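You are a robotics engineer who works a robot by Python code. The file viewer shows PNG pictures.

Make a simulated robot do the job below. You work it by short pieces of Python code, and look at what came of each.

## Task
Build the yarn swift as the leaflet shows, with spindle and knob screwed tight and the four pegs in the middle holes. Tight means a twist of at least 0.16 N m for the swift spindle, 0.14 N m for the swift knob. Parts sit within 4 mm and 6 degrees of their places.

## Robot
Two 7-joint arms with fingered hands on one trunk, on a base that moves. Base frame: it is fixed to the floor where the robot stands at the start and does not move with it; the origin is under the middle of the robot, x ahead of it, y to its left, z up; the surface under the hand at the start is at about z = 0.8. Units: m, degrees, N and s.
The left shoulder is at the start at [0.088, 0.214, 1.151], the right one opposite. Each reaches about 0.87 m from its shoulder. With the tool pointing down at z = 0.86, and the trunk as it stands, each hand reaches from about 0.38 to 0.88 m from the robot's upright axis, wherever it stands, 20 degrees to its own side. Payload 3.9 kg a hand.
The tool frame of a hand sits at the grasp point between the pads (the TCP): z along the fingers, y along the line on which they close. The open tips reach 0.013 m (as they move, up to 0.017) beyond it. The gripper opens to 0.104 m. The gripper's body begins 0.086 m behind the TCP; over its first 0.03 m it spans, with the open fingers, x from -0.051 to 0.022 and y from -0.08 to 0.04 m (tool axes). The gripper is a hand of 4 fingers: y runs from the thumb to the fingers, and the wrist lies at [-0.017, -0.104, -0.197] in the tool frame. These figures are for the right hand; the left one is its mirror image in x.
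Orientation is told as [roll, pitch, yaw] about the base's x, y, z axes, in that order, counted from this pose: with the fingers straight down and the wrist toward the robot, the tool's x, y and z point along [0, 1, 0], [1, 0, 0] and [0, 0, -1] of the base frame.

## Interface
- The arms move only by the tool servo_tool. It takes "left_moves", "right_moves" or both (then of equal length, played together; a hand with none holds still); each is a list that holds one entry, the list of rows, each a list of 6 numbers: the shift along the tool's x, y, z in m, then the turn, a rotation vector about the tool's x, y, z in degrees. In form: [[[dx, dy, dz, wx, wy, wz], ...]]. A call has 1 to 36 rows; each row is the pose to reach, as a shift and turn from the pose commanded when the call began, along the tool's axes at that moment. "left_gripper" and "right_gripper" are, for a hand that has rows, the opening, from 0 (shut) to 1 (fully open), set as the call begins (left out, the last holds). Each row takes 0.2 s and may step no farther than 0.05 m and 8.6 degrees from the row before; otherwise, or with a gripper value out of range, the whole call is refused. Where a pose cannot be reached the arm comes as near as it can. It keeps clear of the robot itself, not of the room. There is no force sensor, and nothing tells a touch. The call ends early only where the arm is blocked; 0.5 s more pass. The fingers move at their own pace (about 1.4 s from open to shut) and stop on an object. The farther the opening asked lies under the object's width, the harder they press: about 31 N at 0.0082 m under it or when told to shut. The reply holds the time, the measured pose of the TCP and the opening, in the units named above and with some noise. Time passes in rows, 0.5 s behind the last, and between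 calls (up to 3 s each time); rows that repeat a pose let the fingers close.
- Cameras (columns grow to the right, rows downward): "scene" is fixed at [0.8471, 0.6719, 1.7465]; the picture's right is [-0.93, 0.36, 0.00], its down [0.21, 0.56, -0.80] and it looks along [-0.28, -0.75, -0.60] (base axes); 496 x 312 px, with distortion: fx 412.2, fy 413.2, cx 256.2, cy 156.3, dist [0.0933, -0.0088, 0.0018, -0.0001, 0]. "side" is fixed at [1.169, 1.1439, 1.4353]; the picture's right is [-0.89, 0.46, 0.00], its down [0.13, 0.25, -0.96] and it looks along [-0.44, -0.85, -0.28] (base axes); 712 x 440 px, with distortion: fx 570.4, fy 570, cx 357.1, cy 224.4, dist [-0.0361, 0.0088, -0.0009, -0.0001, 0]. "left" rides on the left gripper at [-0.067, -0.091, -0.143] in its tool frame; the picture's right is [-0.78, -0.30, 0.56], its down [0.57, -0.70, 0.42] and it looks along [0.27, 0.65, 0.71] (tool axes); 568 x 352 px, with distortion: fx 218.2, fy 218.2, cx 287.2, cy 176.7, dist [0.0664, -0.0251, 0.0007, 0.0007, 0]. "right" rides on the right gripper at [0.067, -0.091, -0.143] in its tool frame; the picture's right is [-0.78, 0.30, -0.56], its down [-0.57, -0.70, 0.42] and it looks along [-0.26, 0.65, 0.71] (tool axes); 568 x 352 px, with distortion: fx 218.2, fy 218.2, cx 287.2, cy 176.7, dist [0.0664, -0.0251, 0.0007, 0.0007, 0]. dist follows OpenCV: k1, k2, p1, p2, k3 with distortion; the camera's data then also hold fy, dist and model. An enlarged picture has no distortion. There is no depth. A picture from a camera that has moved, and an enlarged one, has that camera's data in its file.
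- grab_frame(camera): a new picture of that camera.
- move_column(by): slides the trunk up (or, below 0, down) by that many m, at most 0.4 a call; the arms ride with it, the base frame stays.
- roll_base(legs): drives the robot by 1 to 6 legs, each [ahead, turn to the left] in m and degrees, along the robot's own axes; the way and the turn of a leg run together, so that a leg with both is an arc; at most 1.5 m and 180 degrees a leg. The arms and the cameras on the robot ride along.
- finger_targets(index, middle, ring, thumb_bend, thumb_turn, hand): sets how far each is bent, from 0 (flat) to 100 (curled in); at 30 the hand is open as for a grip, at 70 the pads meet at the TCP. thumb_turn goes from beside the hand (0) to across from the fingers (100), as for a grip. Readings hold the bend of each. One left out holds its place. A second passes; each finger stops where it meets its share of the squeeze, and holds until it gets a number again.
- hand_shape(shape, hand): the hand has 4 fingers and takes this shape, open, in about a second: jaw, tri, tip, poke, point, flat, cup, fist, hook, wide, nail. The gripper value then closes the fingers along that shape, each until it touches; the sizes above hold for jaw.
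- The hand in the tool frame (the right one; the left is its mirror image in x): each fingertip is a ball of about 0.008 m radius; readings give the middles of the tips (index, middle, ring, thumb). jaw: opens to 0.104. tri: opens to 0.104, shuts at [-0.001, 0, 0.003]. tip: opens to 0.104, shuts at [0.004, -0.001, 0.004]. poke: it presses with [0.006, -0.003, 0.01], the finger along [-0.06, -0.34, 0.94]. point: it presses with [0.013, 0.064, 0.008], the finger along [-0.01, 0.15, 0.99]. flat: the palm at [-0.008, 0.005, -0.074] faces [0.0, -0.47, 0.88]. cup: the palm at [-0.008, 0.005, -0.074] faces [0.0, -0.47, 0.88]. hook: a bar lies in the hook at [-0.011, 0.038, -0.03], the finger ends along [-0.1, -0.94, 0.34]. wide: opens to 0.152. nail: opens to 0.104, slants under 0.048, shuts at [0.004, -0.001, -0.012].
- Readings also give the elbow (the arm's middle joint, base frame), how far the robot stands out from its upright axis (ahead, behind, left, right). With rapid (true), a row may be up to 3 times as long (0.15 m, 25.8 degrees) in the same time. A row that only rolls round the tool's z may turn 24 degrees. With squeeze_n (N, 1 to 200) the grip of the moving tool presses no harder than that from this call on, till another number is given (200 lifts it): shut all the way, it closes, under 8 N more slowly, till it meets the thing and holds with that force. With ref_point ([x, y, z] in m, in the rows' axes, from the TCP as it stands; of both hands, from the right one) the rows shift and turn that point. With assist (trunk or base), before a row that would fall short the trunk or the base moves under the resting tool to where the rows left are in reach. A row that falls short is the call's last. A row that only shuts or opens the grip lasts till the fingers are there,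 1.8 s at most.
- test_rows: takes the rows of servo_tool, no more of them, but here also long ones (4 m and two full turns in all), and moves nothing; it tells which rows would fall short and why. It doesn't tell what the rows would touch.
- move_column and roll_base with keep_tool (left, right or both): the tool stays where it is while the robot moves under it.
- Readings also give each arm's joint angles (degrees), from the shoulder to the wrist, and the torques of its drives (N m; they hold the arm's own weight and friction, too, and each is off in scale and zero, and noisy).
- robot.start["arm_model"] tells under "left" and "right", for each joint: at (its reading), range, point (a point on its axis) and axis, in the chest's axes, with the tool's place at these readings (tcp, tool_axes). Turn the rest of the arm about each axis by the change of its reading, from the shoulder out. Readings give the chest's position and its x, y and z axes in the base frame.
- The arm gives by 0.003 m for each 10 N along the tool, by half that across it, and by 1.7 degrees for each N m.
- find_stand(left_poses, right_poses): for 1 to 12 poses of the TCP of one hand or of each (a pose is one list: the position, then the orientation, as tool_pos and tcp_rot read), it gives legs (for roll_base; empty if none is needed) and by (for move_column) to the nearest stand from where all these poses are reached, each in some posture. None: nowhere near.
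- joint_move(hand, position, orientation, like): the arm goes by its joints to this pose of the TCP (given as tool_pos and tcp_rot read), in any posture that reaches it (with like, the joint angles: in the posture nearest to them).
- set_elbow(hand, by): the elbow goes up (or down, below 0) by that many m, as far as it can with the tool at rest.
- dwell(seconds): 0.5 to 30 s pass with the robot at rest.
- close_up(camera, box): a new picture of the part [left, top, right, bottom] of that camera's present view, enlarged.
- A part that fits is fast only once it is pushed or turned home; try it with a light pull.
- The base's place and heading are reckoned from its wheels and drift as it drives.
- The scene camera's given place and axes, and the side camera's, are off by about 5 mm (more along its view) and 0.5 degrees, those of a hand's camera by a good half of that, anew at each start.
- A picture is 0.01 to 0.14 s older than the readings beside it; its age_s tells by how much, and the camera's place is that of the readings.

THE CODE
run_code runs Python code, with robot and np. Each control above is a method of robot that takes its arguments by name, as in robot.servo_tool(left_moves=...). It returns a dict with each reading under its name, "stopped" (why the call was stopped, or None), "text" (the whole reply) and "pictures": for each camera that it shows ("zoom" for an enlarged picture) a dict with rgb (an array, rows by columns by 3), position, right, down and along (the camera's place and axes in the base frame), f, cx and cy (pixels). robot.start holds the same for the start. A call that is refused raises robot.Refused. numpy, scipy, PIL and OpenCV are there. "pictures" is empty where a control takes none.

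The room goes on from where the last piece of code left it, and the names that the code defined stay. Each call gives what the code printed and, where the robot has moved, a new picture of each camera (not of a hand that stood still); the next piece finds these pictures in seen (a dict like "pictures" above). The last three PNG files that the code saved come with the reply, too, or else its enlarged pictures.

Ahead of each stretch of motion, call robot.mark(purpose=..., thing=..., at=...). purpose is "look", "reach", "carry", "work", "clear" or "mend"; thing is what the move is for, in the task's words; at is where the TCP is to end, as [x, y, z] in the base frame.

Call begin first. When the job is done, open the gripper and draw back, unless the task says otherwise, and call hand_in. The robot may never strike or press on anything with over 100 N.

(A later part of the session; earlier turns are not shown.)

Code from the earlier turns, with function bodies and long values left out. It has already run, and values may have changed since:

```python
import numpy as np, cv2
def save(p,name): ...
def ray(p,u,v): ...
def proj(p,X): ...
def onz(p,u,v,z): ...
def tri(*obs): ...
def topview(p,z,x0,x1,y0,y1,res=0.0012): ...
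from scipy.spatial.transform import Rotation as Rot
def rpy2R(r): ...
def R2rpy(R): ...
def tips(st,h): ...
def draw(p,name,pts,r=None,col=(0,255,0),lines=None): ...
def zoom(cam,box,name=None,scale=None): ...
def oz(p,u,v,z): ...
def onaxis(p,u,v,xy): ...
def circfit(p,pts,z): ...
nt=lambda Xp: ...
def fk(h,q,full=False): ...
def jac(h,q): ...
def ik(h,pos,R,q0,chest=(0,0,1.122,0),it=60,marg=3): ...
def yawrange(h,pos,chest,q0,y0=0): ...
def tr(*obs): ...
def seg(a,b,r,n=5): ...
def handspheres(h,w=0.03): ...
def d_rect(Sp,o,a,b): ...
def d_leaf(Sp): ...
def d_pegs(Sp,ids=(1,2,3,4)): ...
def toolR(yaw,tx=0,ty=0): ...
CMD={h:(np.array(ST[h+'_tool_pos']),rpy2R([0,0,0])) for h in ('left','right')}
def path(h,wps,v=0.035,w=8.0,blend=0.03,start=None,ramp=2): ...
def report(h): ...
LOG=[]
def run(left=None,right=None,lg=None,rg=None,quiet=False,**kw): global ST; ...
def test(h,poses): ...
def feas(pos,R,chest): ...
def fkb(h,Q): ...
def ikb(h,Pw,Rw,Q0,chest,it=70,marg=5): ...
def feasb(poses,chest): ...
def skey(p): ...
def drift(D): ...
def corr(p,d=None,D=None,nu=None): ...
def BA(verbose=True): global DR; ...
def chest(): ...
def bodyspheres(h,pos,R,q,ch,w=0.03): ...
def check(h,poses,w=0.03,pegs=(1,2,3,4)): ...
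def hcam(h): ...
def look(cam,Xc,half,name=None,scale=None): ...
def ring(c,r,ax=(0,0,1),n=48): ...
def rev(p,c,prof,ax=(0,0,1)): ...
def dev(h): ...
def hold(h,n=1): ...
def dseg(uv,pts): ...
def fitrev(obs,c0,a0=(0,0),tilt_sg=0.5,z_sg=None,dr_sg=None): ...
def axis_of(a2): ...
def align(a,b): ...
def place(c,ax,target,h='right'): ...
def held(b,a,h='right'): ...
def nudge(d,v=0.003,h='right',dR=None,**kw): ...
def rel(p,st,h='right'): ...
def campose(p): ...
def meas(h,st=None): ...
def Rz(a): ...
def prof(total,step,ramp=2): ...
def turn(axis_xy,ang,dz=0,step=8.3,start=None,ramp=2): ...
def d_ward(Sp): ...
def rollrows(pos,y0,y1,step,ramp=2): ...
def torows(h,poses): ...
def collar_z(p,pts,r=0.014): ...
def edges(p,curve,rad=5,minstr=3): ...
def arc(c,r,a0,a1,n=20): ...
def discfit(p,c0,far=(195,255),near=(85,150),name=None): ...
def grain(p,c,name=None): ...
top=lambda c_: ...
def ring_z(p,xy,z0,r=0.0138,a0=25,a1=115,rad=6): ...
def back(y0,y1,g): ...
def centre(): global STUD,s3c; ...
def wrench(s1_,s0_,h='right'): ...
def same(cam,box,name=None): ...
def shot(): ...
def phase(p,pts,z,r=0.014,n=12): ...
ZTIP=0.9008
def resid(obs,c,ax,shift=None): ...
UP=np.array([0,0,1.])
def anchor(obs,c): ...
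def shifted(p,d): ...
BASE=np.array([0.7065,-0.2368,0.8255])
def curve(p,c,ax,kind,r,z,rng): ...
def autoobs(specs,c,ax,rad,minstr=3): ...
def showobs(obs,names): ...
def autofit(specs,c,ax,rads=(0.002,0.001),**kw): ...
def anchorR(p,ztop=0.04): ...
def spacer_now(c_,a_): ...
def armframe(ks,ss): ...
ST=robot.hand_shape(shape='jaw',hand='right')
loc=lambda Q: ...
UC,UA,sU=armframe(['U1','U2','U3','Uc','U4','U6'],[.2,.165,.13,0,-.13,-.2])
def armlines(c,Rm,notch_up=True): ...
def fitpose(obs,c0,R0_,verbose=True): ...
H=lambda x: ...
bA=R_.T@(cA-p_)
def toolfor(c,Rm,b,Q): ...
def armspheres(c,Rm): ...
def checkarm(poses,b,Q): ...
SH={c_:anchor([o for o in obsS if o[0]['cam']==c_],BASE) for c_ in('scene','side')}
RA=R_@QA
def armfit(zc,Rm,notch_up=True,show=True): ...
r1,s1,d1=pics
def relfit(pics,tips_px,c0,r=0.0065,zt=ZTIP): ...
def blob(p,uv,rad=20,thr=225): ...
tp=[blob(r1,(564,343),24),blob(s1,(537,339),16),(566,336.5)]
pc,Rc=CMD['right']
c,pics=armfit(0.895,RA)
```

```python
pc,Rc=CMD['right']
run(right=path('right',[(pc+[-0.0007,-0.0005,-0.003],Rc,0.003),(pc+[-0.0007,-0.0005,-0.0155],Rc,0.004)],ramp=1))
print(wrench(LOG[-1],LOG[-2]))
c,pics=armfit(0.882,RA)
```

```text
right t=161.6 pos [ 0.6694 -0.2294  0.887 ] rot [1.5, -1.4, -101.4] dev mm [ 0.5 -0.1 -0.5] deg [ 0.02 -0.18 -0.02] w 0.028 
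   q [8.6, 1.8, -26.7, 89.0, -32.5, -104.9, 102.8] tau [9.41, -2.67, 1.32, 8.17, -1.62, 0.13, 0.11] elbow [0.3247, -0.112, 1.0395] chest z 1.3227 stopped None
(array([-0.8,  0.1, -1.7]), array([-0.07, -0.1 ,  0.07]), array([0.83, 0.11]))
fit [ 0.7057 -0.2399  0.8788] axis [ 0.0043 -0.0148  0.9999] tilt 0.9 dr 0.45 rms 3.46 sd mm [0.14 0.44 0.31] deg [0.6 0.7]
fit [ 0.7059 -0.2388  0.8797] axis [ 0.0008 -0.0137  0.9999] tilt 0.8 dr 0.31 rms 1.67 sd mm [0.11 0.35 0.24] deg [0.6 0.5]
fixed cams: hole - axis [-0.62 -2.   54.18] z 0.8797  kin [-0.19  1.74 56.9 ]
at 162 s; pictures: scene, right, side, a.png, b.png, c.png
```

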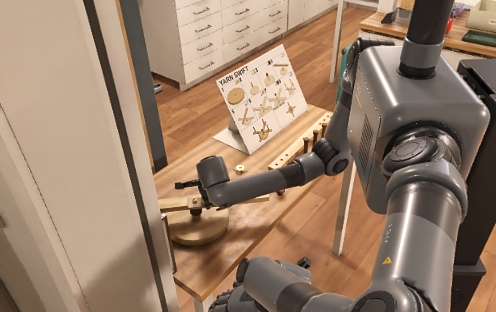

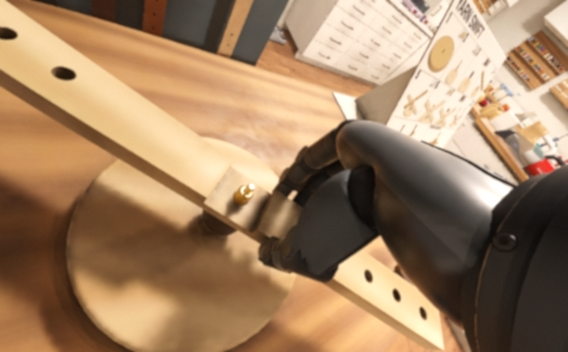

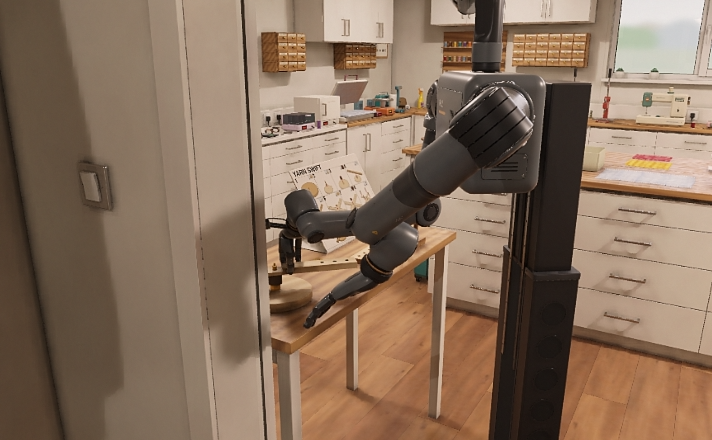

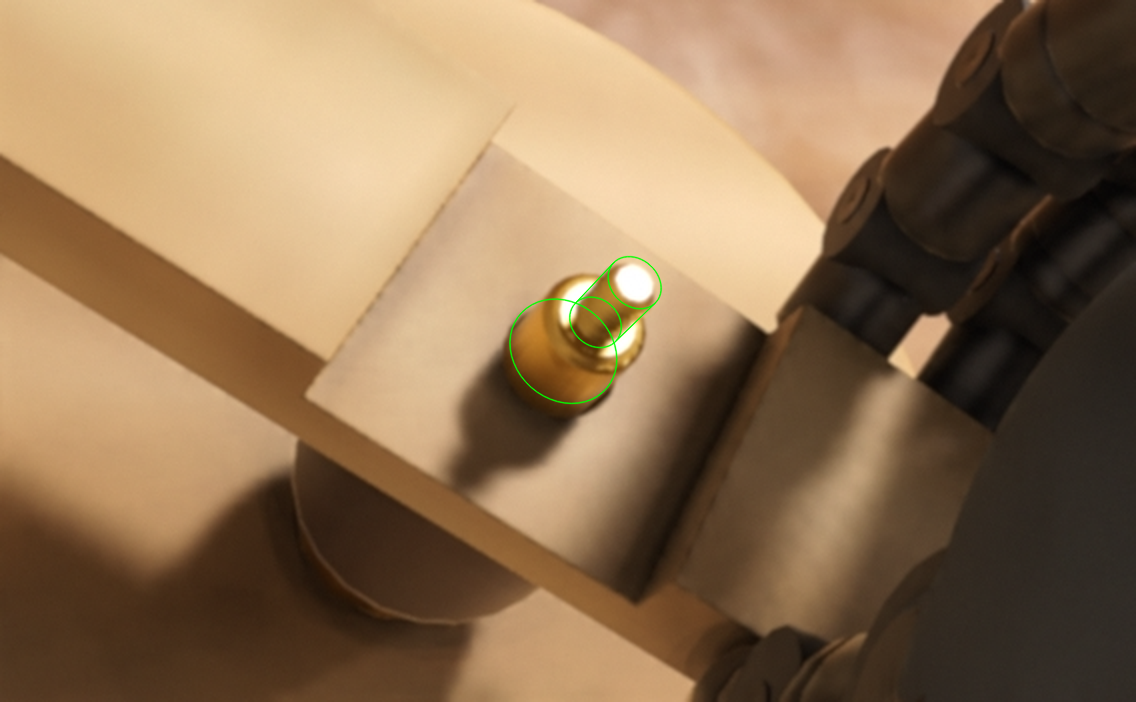

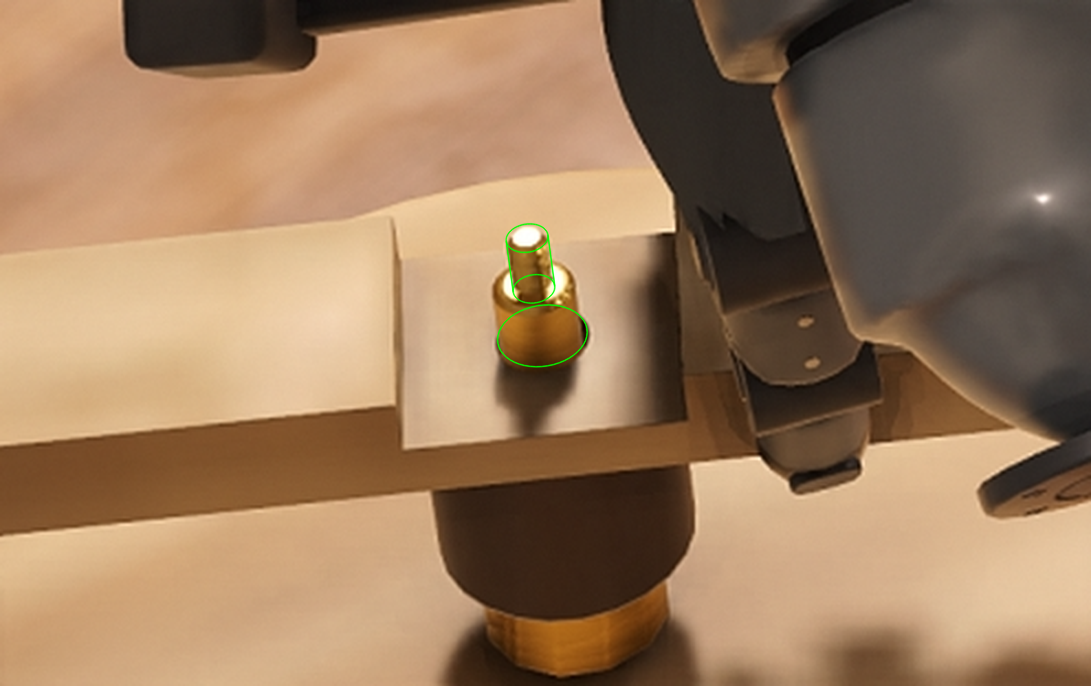

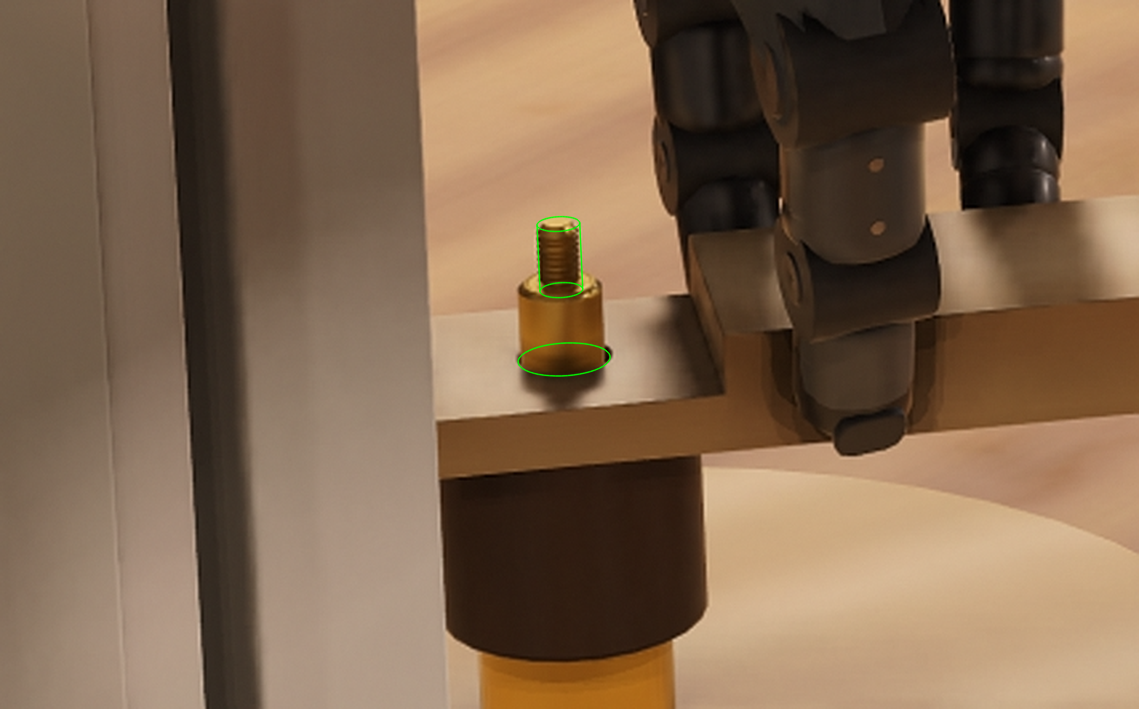

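```python
print(np.round(ST['right_fingertips'],4),ST['right_bend'],ST['right_grip_width'])
print(UC,UA)
Ru=toolR(UA-90)
PEG=np.array([[0.2726,-0.3605],[0.221,-0.391],[0.1698,-0.4217],[0.1186,-0.4517]])
for off in(0.042,-0.06):
    tcp=np.r_[UC[:2],0.8145]-Ru[:,0]*off
    print(off,tcp.round(4),'pegs in tool xy',((np.c_[PEG,[0.9247]*4]-tcp)@Ru).round(3))
```

```text
[[ 0.0094  0.024   0.005 ]
 [-0.0109  0.0239  0.0042]
 [-0.0323  0.0236  0.0014]
 [-0.0001 -0.0268  0.0029]] [57.0, 57.0, 58.0, 60.0, 100.0] 0.028
[ 0.2065 -0.4997] 33.752424813607206
0.042 [ 0.1716 -0.5231  0.8145] pegs in tool xy [[ 0.174 -0.079 -0.11 ]
 [ 0.114 -0.082 -0.11 ]
 [ 0.055 -0.085 -0.11 ]
 [-0.004 -0.089 -0.11 ]]
-0.06 [ 0.2564 -0.4664  0.8145] pegs in tool xy [[ 0.072 -0.079 -0.11 ]
 [ 0.012 -0.082 -0.11 ]
 [-0.047 -0.085 -0.11 ]
 [-0.106 -0.089 -0.11 ]]
at 162 s; pictures: none, as the robot has not moved
```

```python
z1=look('scene',np.array([0.22,-0.45,0.84]),0.16); draw(corr(z1),'a.png',None,lines=armlines([UC[0],UC[1],0.8],Rz(UA),False))
z2=look('side',np.array([0.22,-0.45,0.84]),0.16); draw(corr(z2),'b.png',None,lines=armlines([UC[0],UC[1],0.8],Rz(UA),False))
```

```text
at 162 s; pictures: a.png, b.png
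```

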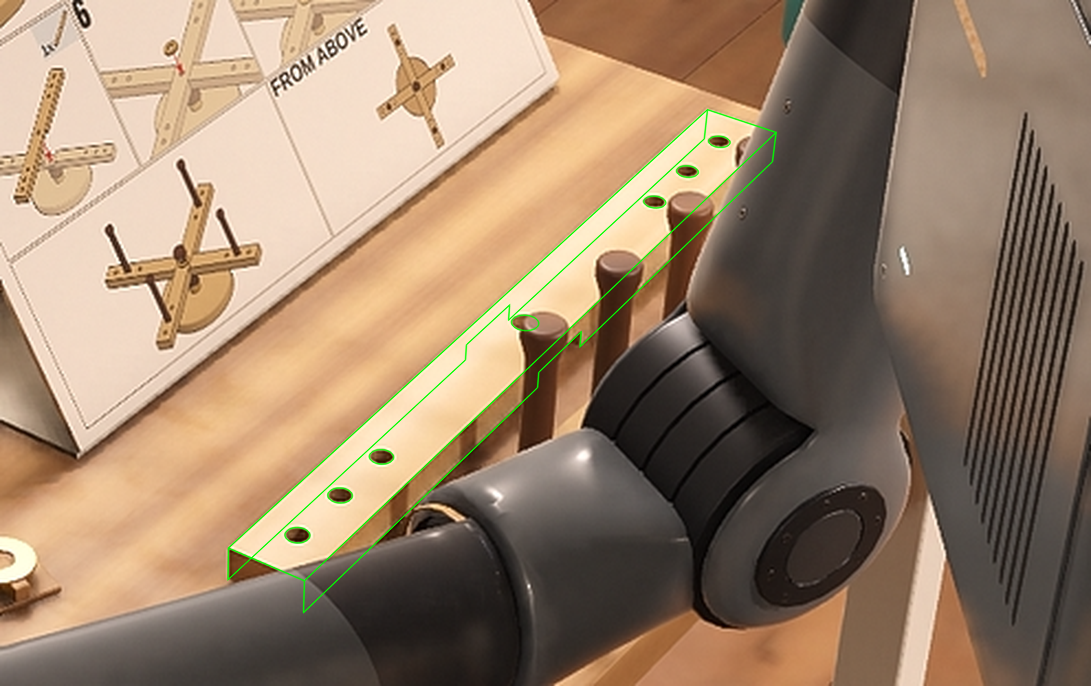

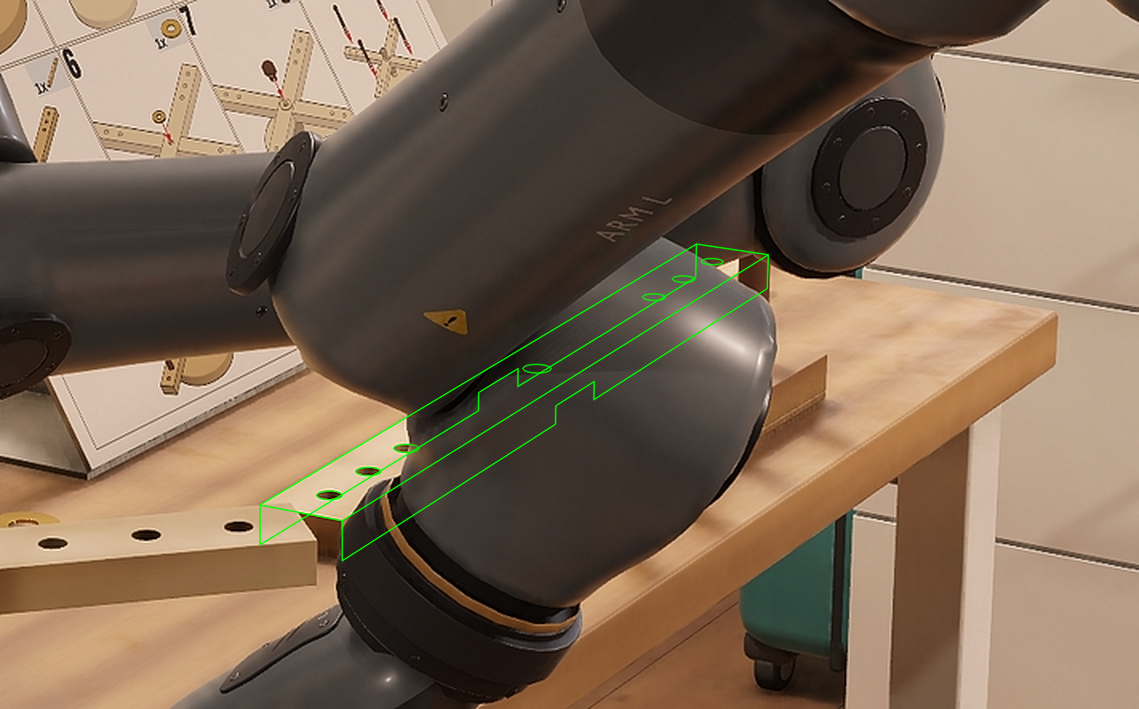

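```python
def pegclear(tcp,R,w):
    Hs=handspheres('right',w); W=np.c_[Hs[:,:3]@R.T+tcp,Hs[:,3]]
    return [round(d_pegs(W,(i,))*1000) for i in(1,2,3,4)]
for off in(0.042,0.05,0.065,0.08,0.0,-0.06):
    for tx in(0,-5,-8,5,8):
        R=toolR(UA-90,tx); tcp=np.r_[UC[:2],0.8145]-R[:,0]*off
        print(off,tx,pegclear(tcp,R,0.05),(R@[0,-0.104,-0.197]).round(3))
```

```text
0.042 0 [82, 34, 20, -2] [-0.058  0.086  0.197]
0.042 -5 [81, 32, 17, -12] [-0.067  0.1    0.187]
0.042 -8 [81, 33, 17, -17] [-0.072  0.108  0.181]
0.042 5 [84, 38, 25, 9] [-0.048  0.072  0.205]
0.042 8 [86, 41, 30, 16] [-0.042  0.063  0.21 ]
0.05 0 [89, 39, 18, 1] [-0.058  0.086  0.197]
0.05 -5 [88, 38, 15, -8] [-0.067  0.1    0.187]
0.05 -8 [89, 38, 15, -13] [-0.072  0.108  0.181]
0.05 5 [91, 43, 24, 11] [-0.048  0.072  0.205]
0.05 8 [92, 46, 28, 18] [-0.042  0.063  0.21 ]
0.065 0 [102, 50, 18, 8] [-0.058  0.086  0.197]
0.065 -5 [102, 49, 15, 0] [-0.067  0.1    0.187]
0.065 -8 [102, 49, 15, -4] [-0.072  0.108  0.181]
0.065 5 [104, 53, 24, 18] [-0.048  0.072  0.205]
0.065 8 [106, 56, 28, 24] [-0.042  0.063  0.21 ]
0.08 0 [116, 62, 22, 18] [-0.058  0.086  0.197]
0.08 -5 [116, 61, 19, 11] [-0.067  0.1    0.187]
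0.08 -8 [116, 61, 19, 8] [-0.072  0.108  0.181]
0.08 5 [118, 65, 27, 26] [-0.048  0.072  0.205]
0.08 8 [119, 68, 32, 32] [-0.042  0.063  0.21 ]
0.0 0 [47, 18, 4, 5] [-0.058  0.086  0.197]
0.0 -5 [46, 16, -4, -4] [-0.067  0.1    0.187]
0.0 -8 [47, 17, -7, -8] [-0.072  0.108  0.181]
0.0 5 [50, 23, 13, 15] [-0.048  0.072  0.205]
0.0 8 [52, 28, 19, 21] [-0.042  0.063  0.21 ]
-0.06 0 [20, 3, 4, 49] [-0.058  0.086  0.197]
-0.06 -5 [18, -4, -4, 45] [-0.067  0.1    0.187]
-0.06 -8 [19, -7, -7, 43] [-0.072  0.108  0.181]
-0.06 5 [24, 12, 13, 55] [-0.048  0.072  0.205]
-0.06 8 [28, 17, 19, 59] [-0.042  0.063  0.21 ]
at 162 s; pictures: none, as the robot has not moved
```

```python
for ty in(-6,6):
    R=toolR(UA-90,4,ty); print(ty,(R@[-0.017,-0.104,-0.197]).round(3),'wrist along arm',(R@[0,0,-0.2])@Rz(UA)[:,0])
Rg=toolR(UA-90,4,6)
if (Rg@[0,0,-0.2])@Rz(UA)[:,0]>0: Rg=toolR(UA-90,4,-6)
ft=np.array([[0.0094,0.026,0.005],[-0.0109,0.026,0.0042],[-0.0323,0.026,0.0014],[0,-0.027,0.0029]])
tg=np.r_[UC[:2],0.8150]-Rz(UA)[:,0]*0.046+Rz(UA)[:,1]*(-0.0005)
print('tips height over table',((tg+ft@Rg.T)[:,2]-0.8).round(4),'clear',pegclear(tg,Rg,0.054))
print('tips in arm frame',((tg+ft@Rg.T-np.r_[UC[:2],0.8])@Rz(UA)).round(4))
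pc,Rc=CMD['right']
ps=path('right',[(pc+[0,0,0.03],Rc,0.012),(pc+[-0.02,-0.02,0.05],Rc,0.025),(np.array([0.40,-0.42,0.93]),toolR(-70,4,0),0.04),(tg+[0.03,0.0,0.06],Rg,0.04),(tg+[0,0,0.035],Rg,0.02),(tg,Rg,0.012)],ramp=2)
check('right',ps,w=0.054); test('right',ps)
bU=Rg.T@(np.r_[UC[:2],0.8]-tg); QU=Rg.T@Rz(UA)
pe,Re=toolfor([BASE[0],BASE[1],0.872],Rz(77),bU,QU); print(pe,R2rpy(Re) if 'R2rpy' in globals() else '')
test('right',[(pe+[0,0,0.035],Re),(pe,Re)]); check('right',[(pe+[0,0,0.035],Re)]*4+[(pe,Re)])
```

```text
-6 [-0.047  0.077  0.204] wrist along arm 0.020888702399177398
6 [-0.082  0.054  0.201] wrist along arm -0.020888702399177398
tips height over table [0.0092 0.0079 0.0084 0.014 ] clear [105, 56, 29, 13]
tips in arm frame [[-0.036  -0.0261  0.0092]
 [-0.0563 -0.0261  0.0079]
 [-0.0779 -0.0262  0.0084]
 [-0.0458  0.0266  0.014 ]]
rows 25 min clearance leaflet/pegs/wardrobe [0.06  0.013 0.128] at rows [24 24  0] ik err 0.0001 q end [-38.  22.  43.  92.  59. -50. -21.]
every row is in reach
right fingertips at the last pose, as now bent (base frame): [[0.19, -0.539, 0.81], [0.173, -0.55, 0.808], [0.155, -0.562, 0.809], [0.154, -0.503, 0.814]]
[ 0.6966 -0.2817  0.887 ] [  6.0097   3.9927 -12.7903]
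every row is in reach
right fingertips at the last pose, as now bent (base frame): [[0.722, -0.278, 0.882], [0.718, -0.297, 0.88], [0.713, -0.318, 0.881], [0.672, -0.276, 0.886]]
rows 5 min clearance leaflet/pegs/wardrobe [0.254 0.129 0.221] at rows [4 4 0] ik err 0.0 q end [  6.  40. -26. 105.  30. -58.  27.]
at 162 s; pictures: scene, side
```

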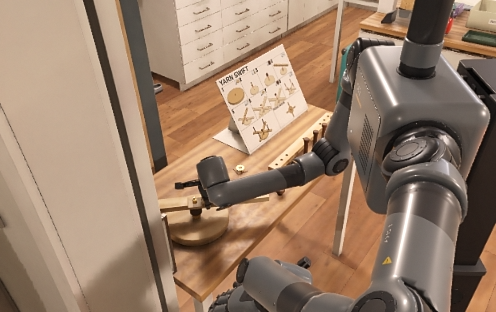

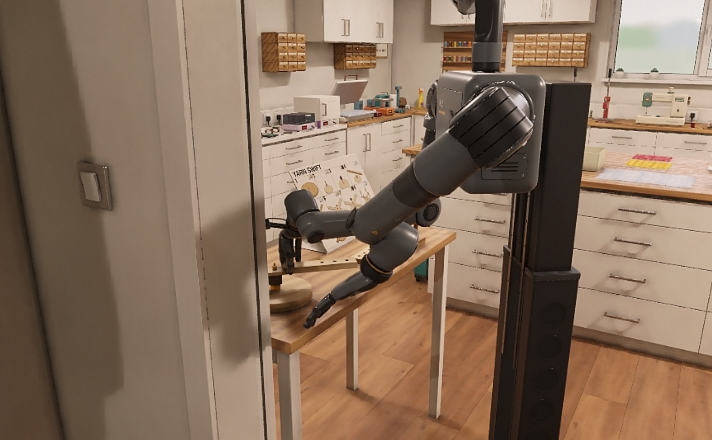

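```python
Rg=toolR(UA-90,3,6); tg=np.r_[UC[:2],0.8160]-Rz(UA)[:,0]*0.047
print('tips height',((tg+ft@Rg.T)[:,2]-0.8).round(4),'clear',pegclear(tg,Rg,0.054))
pc,Rc=CMD['right']
robot.mark(purpose='clear',thing='lower swift arm',at=[float(x) for x in pc+[0,0,0.03]])
run(right=hold('right'),rg=0.52,quiet=True)
ps=path('right',[(pc+[0,0,0.03],Rc,0.012),(pc+[-0.02,-0.02,0.05],Rc,0.025),(np.array([0.40,-0.42,0.93]),toolR(-70,4,0),0.04),(tg+[0.03,0.0,0.06],Rg,0.04),(tg+[0,0,0.035],Rg,0.02),(tg,Rg,0.012)],ramp=2)
robot.mark(purpose='reach',thing='upper swift arm',at=[float(x) for x in tg])
run(right=ps)
print(tips(ST,'right').round(4), ((tips(ST,'right')-np.r_[UC[:2],0.8])@Rz(UA)).round(4))
r1=look('right',tg,0.07); draw(corr(r1),'a.png',None,lines=armlines([UC[0],UC[1],0.8],Rz(UA),False))
z1=look('scene',np.array([0.62,-0.22,0.88]),0.12); draw(shifted(z1,SH['scene']),'b.png',None,lines=armlines([BASE[0],BASE[1],0.872],Rz(-13)))
z2=look('side',np.array([0.6,-0.22,0.88]),0.1); draw(shifted(z2,SH['side']),'c.png',None,lines=armlines([BASE[0],BASE[1],0.872],Rz(-13)))
```

```text
tips height [0.0107 0.0093 0.0099 0.0145] clear [105, 56, 29, 12]
right t=168.3 pos [ 0.1677 -0.5243  0.8157] rot [6.2, 2.9, -56.4] dev mm [ 0.3  1.6 -0.3] deg [-0.01 -0.17 -0.25] w 0.0543 
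   q [-50.0, 35.4, 29.0, 92.8, 69.9, -34.1, -11.5] tau [-4.94, 9.63, 7.33, 3.62, -0.6, 0.64, 0.02] elbow [0.0097, -0.1607, 1.173] chest z 1.3226 stopped None
[[ 0.1951 -0.5472  0.8113]
 [ 0.1778 -0.5587  0.8086]
 [ 0.1591 -0.5715  0.8101]
 [ 0.1479 -0.4937  0.8145]] [[-0.0358 -0.0332  0.0113]
 [-0.0567 -0.0331  0.0086]
 [-0.0793 -0.0334  0.0101]
 [-0.0454  0.0376  0.0145]]
at 168 s; pictures: scene, right, side, a.png, b.png, c.png
```

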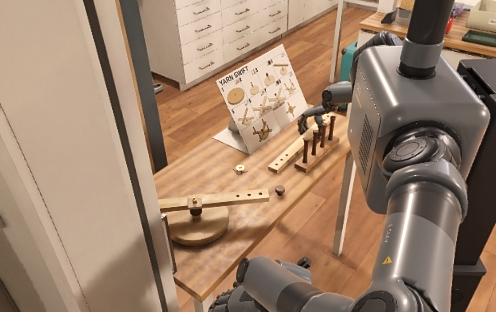

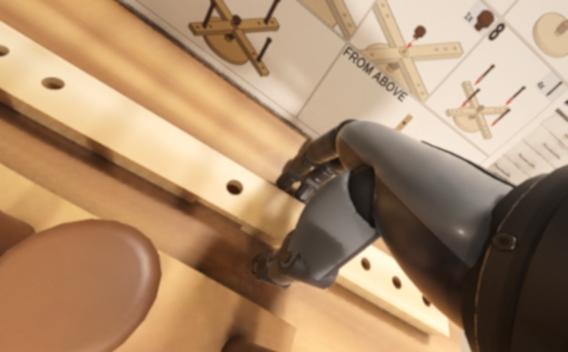

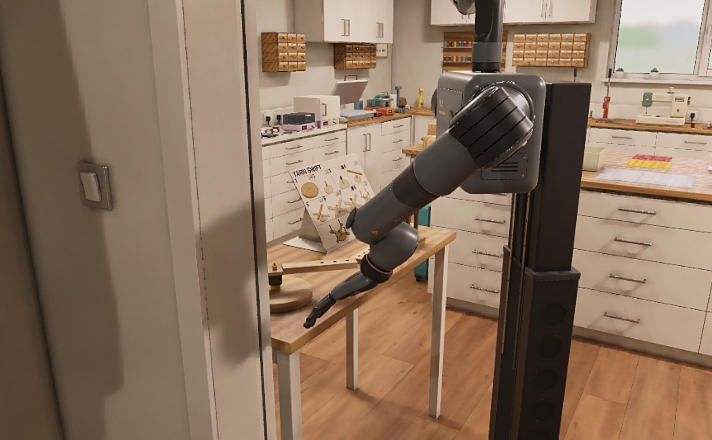

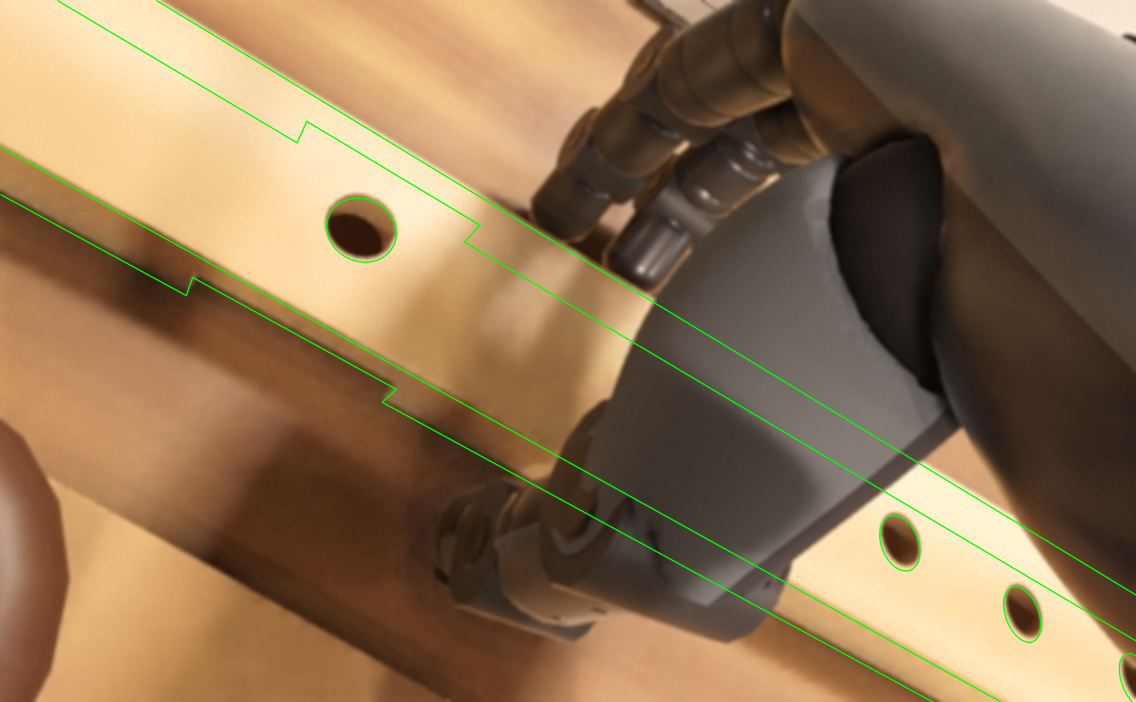

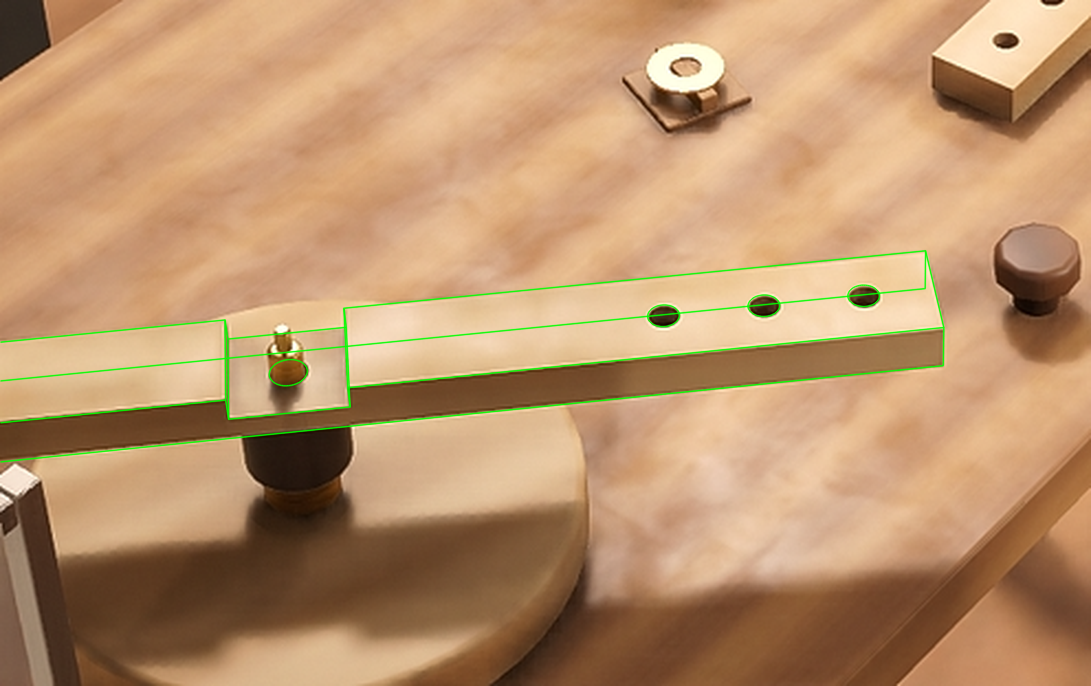

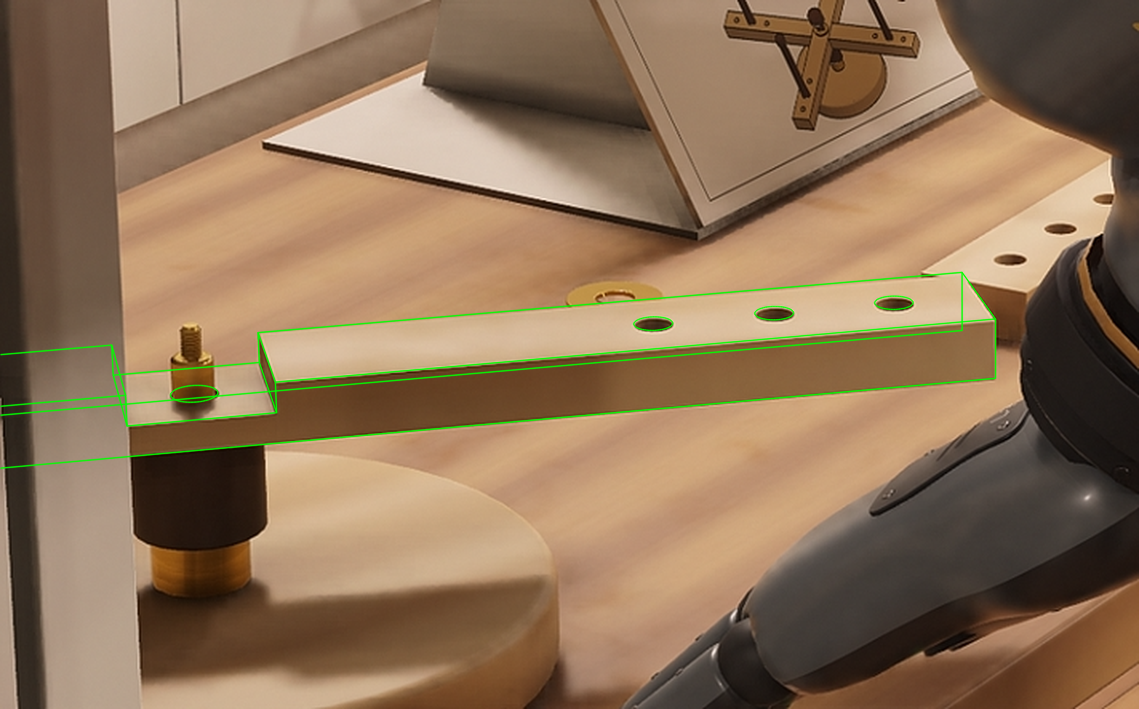

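```python
pc,Rc=CMD['right']; p1=pc-Rz(UA)[:,1]*0.0012
robot.mark(purpose='carry',thing='upper swift arm',at=[0.697,-0.283,0.888])
run(right=[(p1,Rc)]*6,rg=0.2,squeeze_n=40)
print(np.round(ST['right_fingertips'],4),ST['right_bend'])
run(right=path('right',[(p1+[0,0,0.02],Rc,0.008),(p1+[0.004,-0.003,0.06],Rc,0.016)],ramp=2))
p_,R_=meas('right'); bU=Rg.T@(np.r_[UC[:2],0.8]-tg); QU=Rg.T@Rz(UA)
cU=p_+R_@bU; RU=R_@QU
r1=look('right',cU+RU@[0.0,0,0.018],0.06); draw(corr(r1),'a.png',None,lines=armlines(cU,RU,False))
z1=look('scene',cU,0.16); draw(corr(z1),'b.png',None,lines=armlines(cU,RU,False))
r2=dict(hcam('right'),scale=2.5); draw(corr(r2),'c.png',None,lines=armlines(cU,RU,False))
```

```text
right t=169.6 pos [ 0.1672 -0.5261  0.8165] rot [6.1, 2.9, -56.3] dev mm [-0.8  0.7  0.5] deg [-0.11 -0.12 -0.17] w 0.0297 
   q [-49.9, 35.5, 29.0, 92.5, 69.9, -34.1, -11.6] tau [-4.93, 9.1, 7.68, 4.27, -0.49, 0.72, 0.03] elbow [0.0098, -0.162, 1.1741] chest z 1.3226 stopped None
[[ 0.0091  0.0243  0.0037]
 [-0.0111  0.0255  0.004 ]
 [-0.0324  0.0251  0.0008]
 [-0.0003 -0.0261  0.0034]] [57.0, 57.0, 57.0, 60.0, 100.0]
right t=171.7 pos [ 0.1722 -0.53    0.8762] rot [5.9, 3.0, -56.3] dev mm [ 0.1 -0.2  0.2] deg [-0.04  0.1  -0.18] w 0.0292 
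   q [-53.2, 33.8, 36.7, 101.7, 67.3, -42.4, -7.0] tau [-5.42, 9.73, 9.29, 4.66, -0.55, 0.75, 0.14] elbow [-0.0, -0.1491, 1.1856] chest z 1.3212 stopped None
at 172 s; pictures: scene, right, side, a.png, b.png, c.png
```

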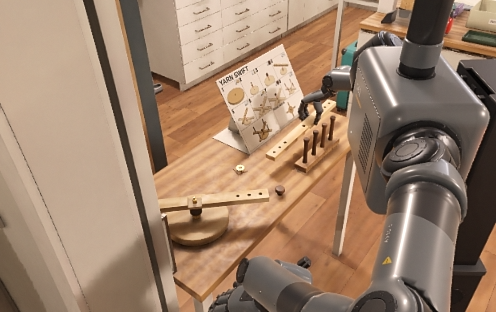

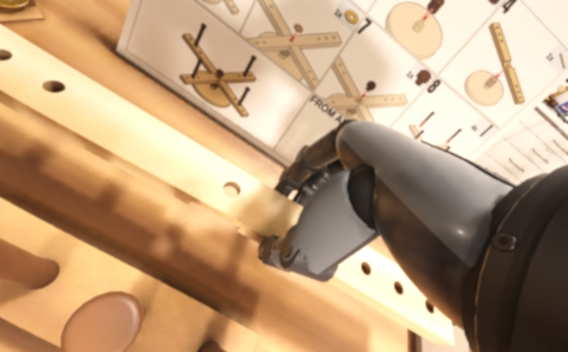

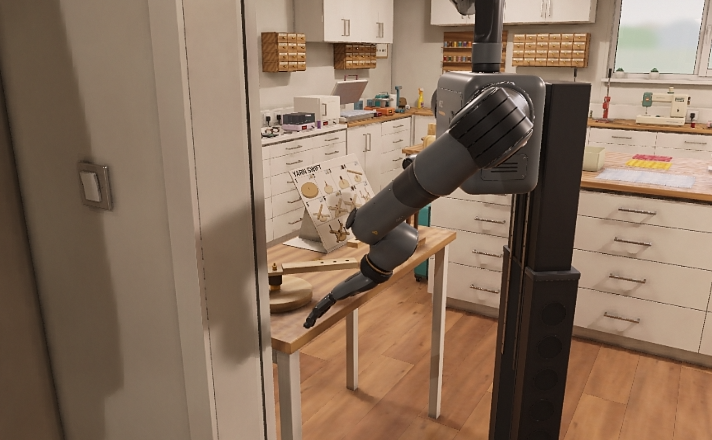

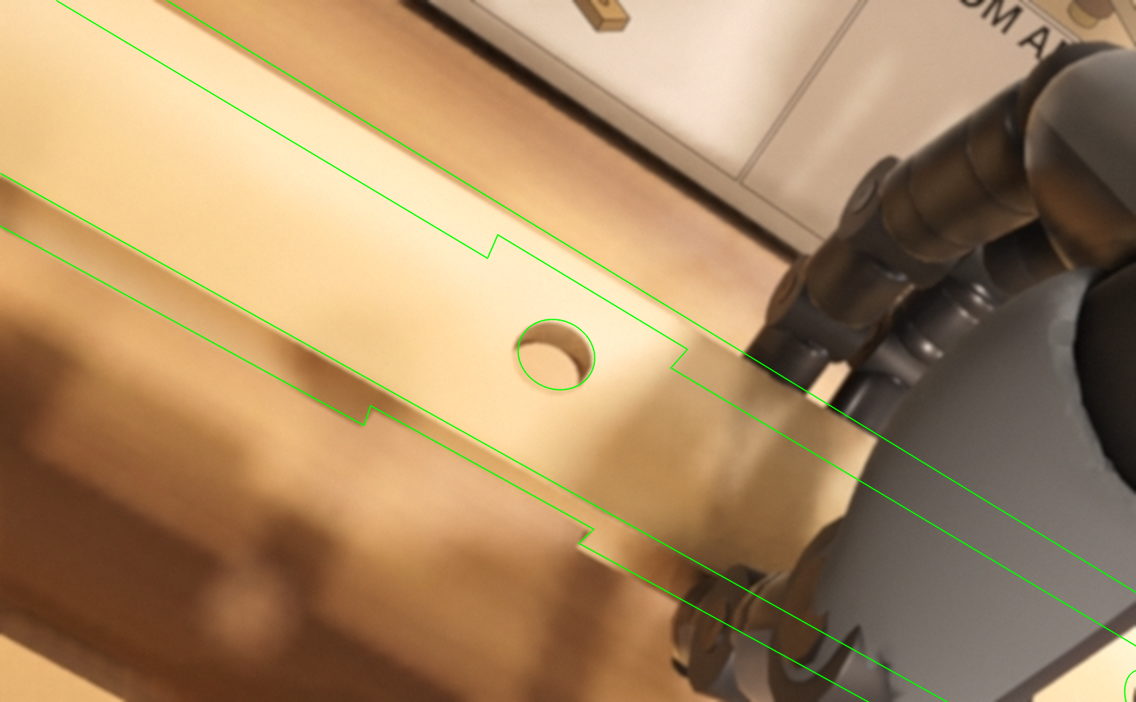

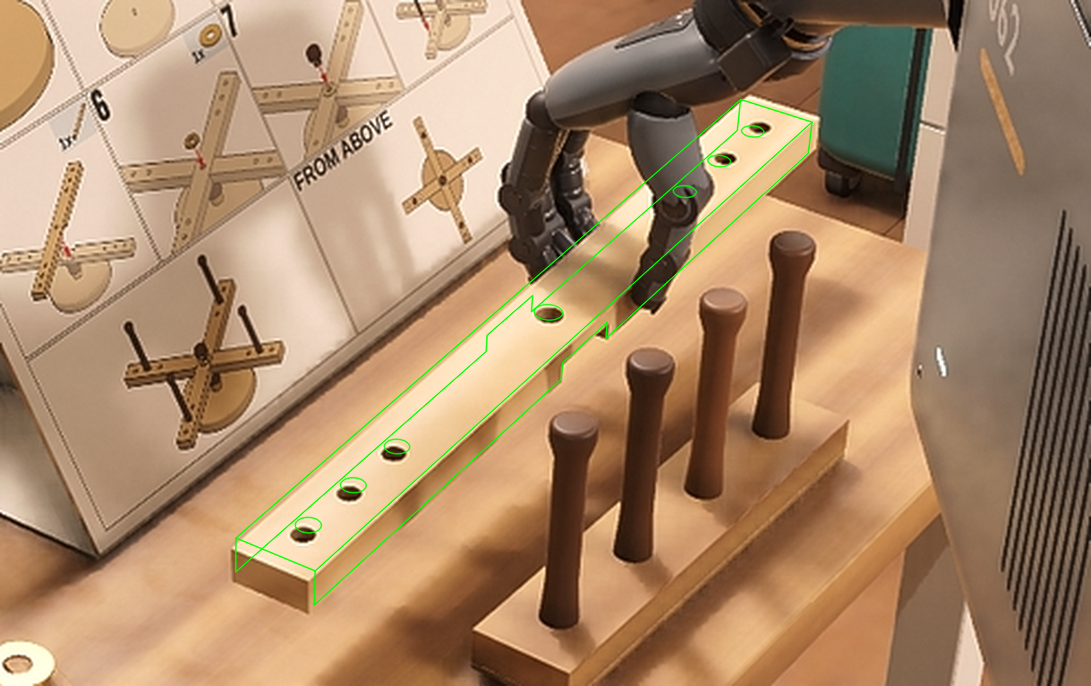

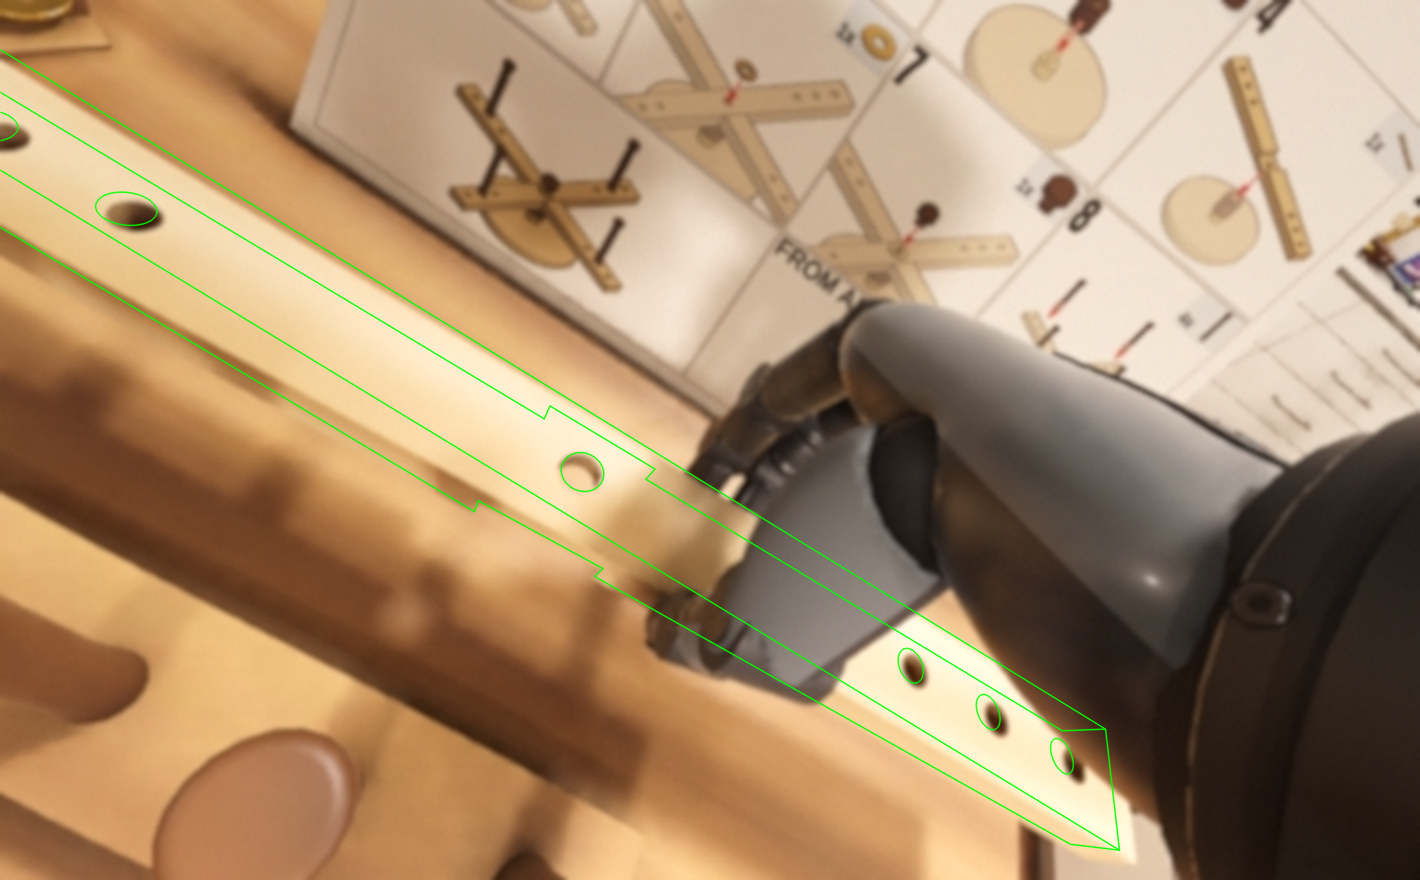

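```python
o=[(z1,H(.2),(302,535)),(z1,H(.165),(349,493.5)),(z1,H(.13),(393,453)),(z1,H(0),(549,315)),(z1,H(-.165),(726,160)),(z1,H(-.2),(760,128)),
   (z1,[.225,-.02,.018],(232,547),2),(z1,[.225,.02,.018],(308,580),2),(z1,[.225,.02,0],(308,612),2),(z1,[.225,-.02,0],(233,578),2),(z1,[-.225,.02,.018],(819,119),2),(z1,[-.225,-.02,.018],(749,96),2),
   (r2,H(.13),(133,215.5),2),(r2,H(-.13),(914,670),2),(r2,H(-.165),(995,719),2),(r2,H(-.2),(1072,765),2),(r1,H(0),(552,354.5),3)]
cU,RU=fitpose(o,cU,RU)
p_,R_=meas('right'); bU=R_.T@(cU-p_); QU=R_.T@RU; print(bU)
draw(corr(z1),'b.png',None,lines=armlines(cU,RU,False)); draw(corr(r2),'c.png',None,lines=armlines(cU,RU,False))
W=lambda c,az,v:(*toolfor(c,Rz(az),bU,QU),v)
ps=path('right',[W([0.25,-0.485,0.915],33,0.025),W([0.45,-0.385,0.93],38,0.04),W([0.60,-0.295,0.93],58,0.04),W([0.69,-0.245,0.925],77,0.035),W([BASE[0],BASE[1],0.908],77,0.012)],ramp=2)
check('right',ps); checkarm(ps,bU,QU); test('right',ps)
for p,R in ps: print((p+R@bU).round(3), Rot.from_matrix(R@QU).as_euler('xyz',degrees=True).round(1))
```

```text
pose [ 0.2109 -0.5032  0.8592] roll/pitch/yaw [ 0.27  1.37 32.71] rms 0.71 sd [0.27 0.41 0.26] [1.04 0.68 0.07]
[0.0451 0.0001 0.0217]
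rows 21 min clearance leaflet/pegs/wardrobe [0.092 0.039 0.219] at rows [ 0  0 20] ik err 0.0001 q end [  4.  26. -12. 108.  27. -70.  13.]
arm clearance leaflet/pegs/wardrobe [0.055 0.053 0.06 ] [12  0 20]
every row is in reach
right fingertips at the last pose, as now bent (base frame): [[0.723, -0.279, 0.92], [0.72, -0.299, 0.917], [0.714, -0.32, 0.919], [0.672, -0.278, 0.922]]
[ 0.214 -0.501  0.864] [ 0.2  1.2 32.9]
[ 0.224 -0.497  0.878] [ 0.2  0.8 32.9]
[ 0.238 -0.49   0.898] [ 0.1  0.4 33. ]
[ 0.258 -0.481  0.912] [ 0.   0.1 33.3]
[ 0.288 -0.466  0.918] [ 0.   0.  33.9]
[ 0.322 -0.449  0.92 ] [ 0.   0.  34.8]
[ 0.356 -0.432  0.923] [ 0.   0.  35.7]
[ 0.391 -0.415  0.926] [ 0.   0.  36.5]
[ 0.425 -0.398  0.928] [ 0.   0.  37.4]
[ 0.458 -0.38   0.93 ] [ 0.   0.  39.6]
[ 0.491 -0.36   0.93 ] [ 0.   0.  43.4]
[ 0.523 -0.341  0.93 ] [ 0.   0.  47.6]
[ 0.554 -0.322  0.93 ] [ 0.   0.  51.9]
[ 0.586 -0.304  0.93 ] [ 0.   0.  56.2]
[ 0.615 -0.287  0.929] [ 0.   0.  61.2]
[ 0.642 -0.271  0.928] [ 0.   0.  66.7]
[ 0.668 -0.257  0.926] [ 0.   0.  72.3]
[ 0.688 -0.246  0.922] [ 0.  0. 76.]
[ 0.699 -0.241  0.916] [ 0.  0. 77.]
[ 0.705 -0.238  0.91 ] [ 0.  0. 77.]
[ 0.707 -0.237  0.908] [ 0.  0. 77.]
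at 172 s; pictures: scene, side, b.png, c.png
```

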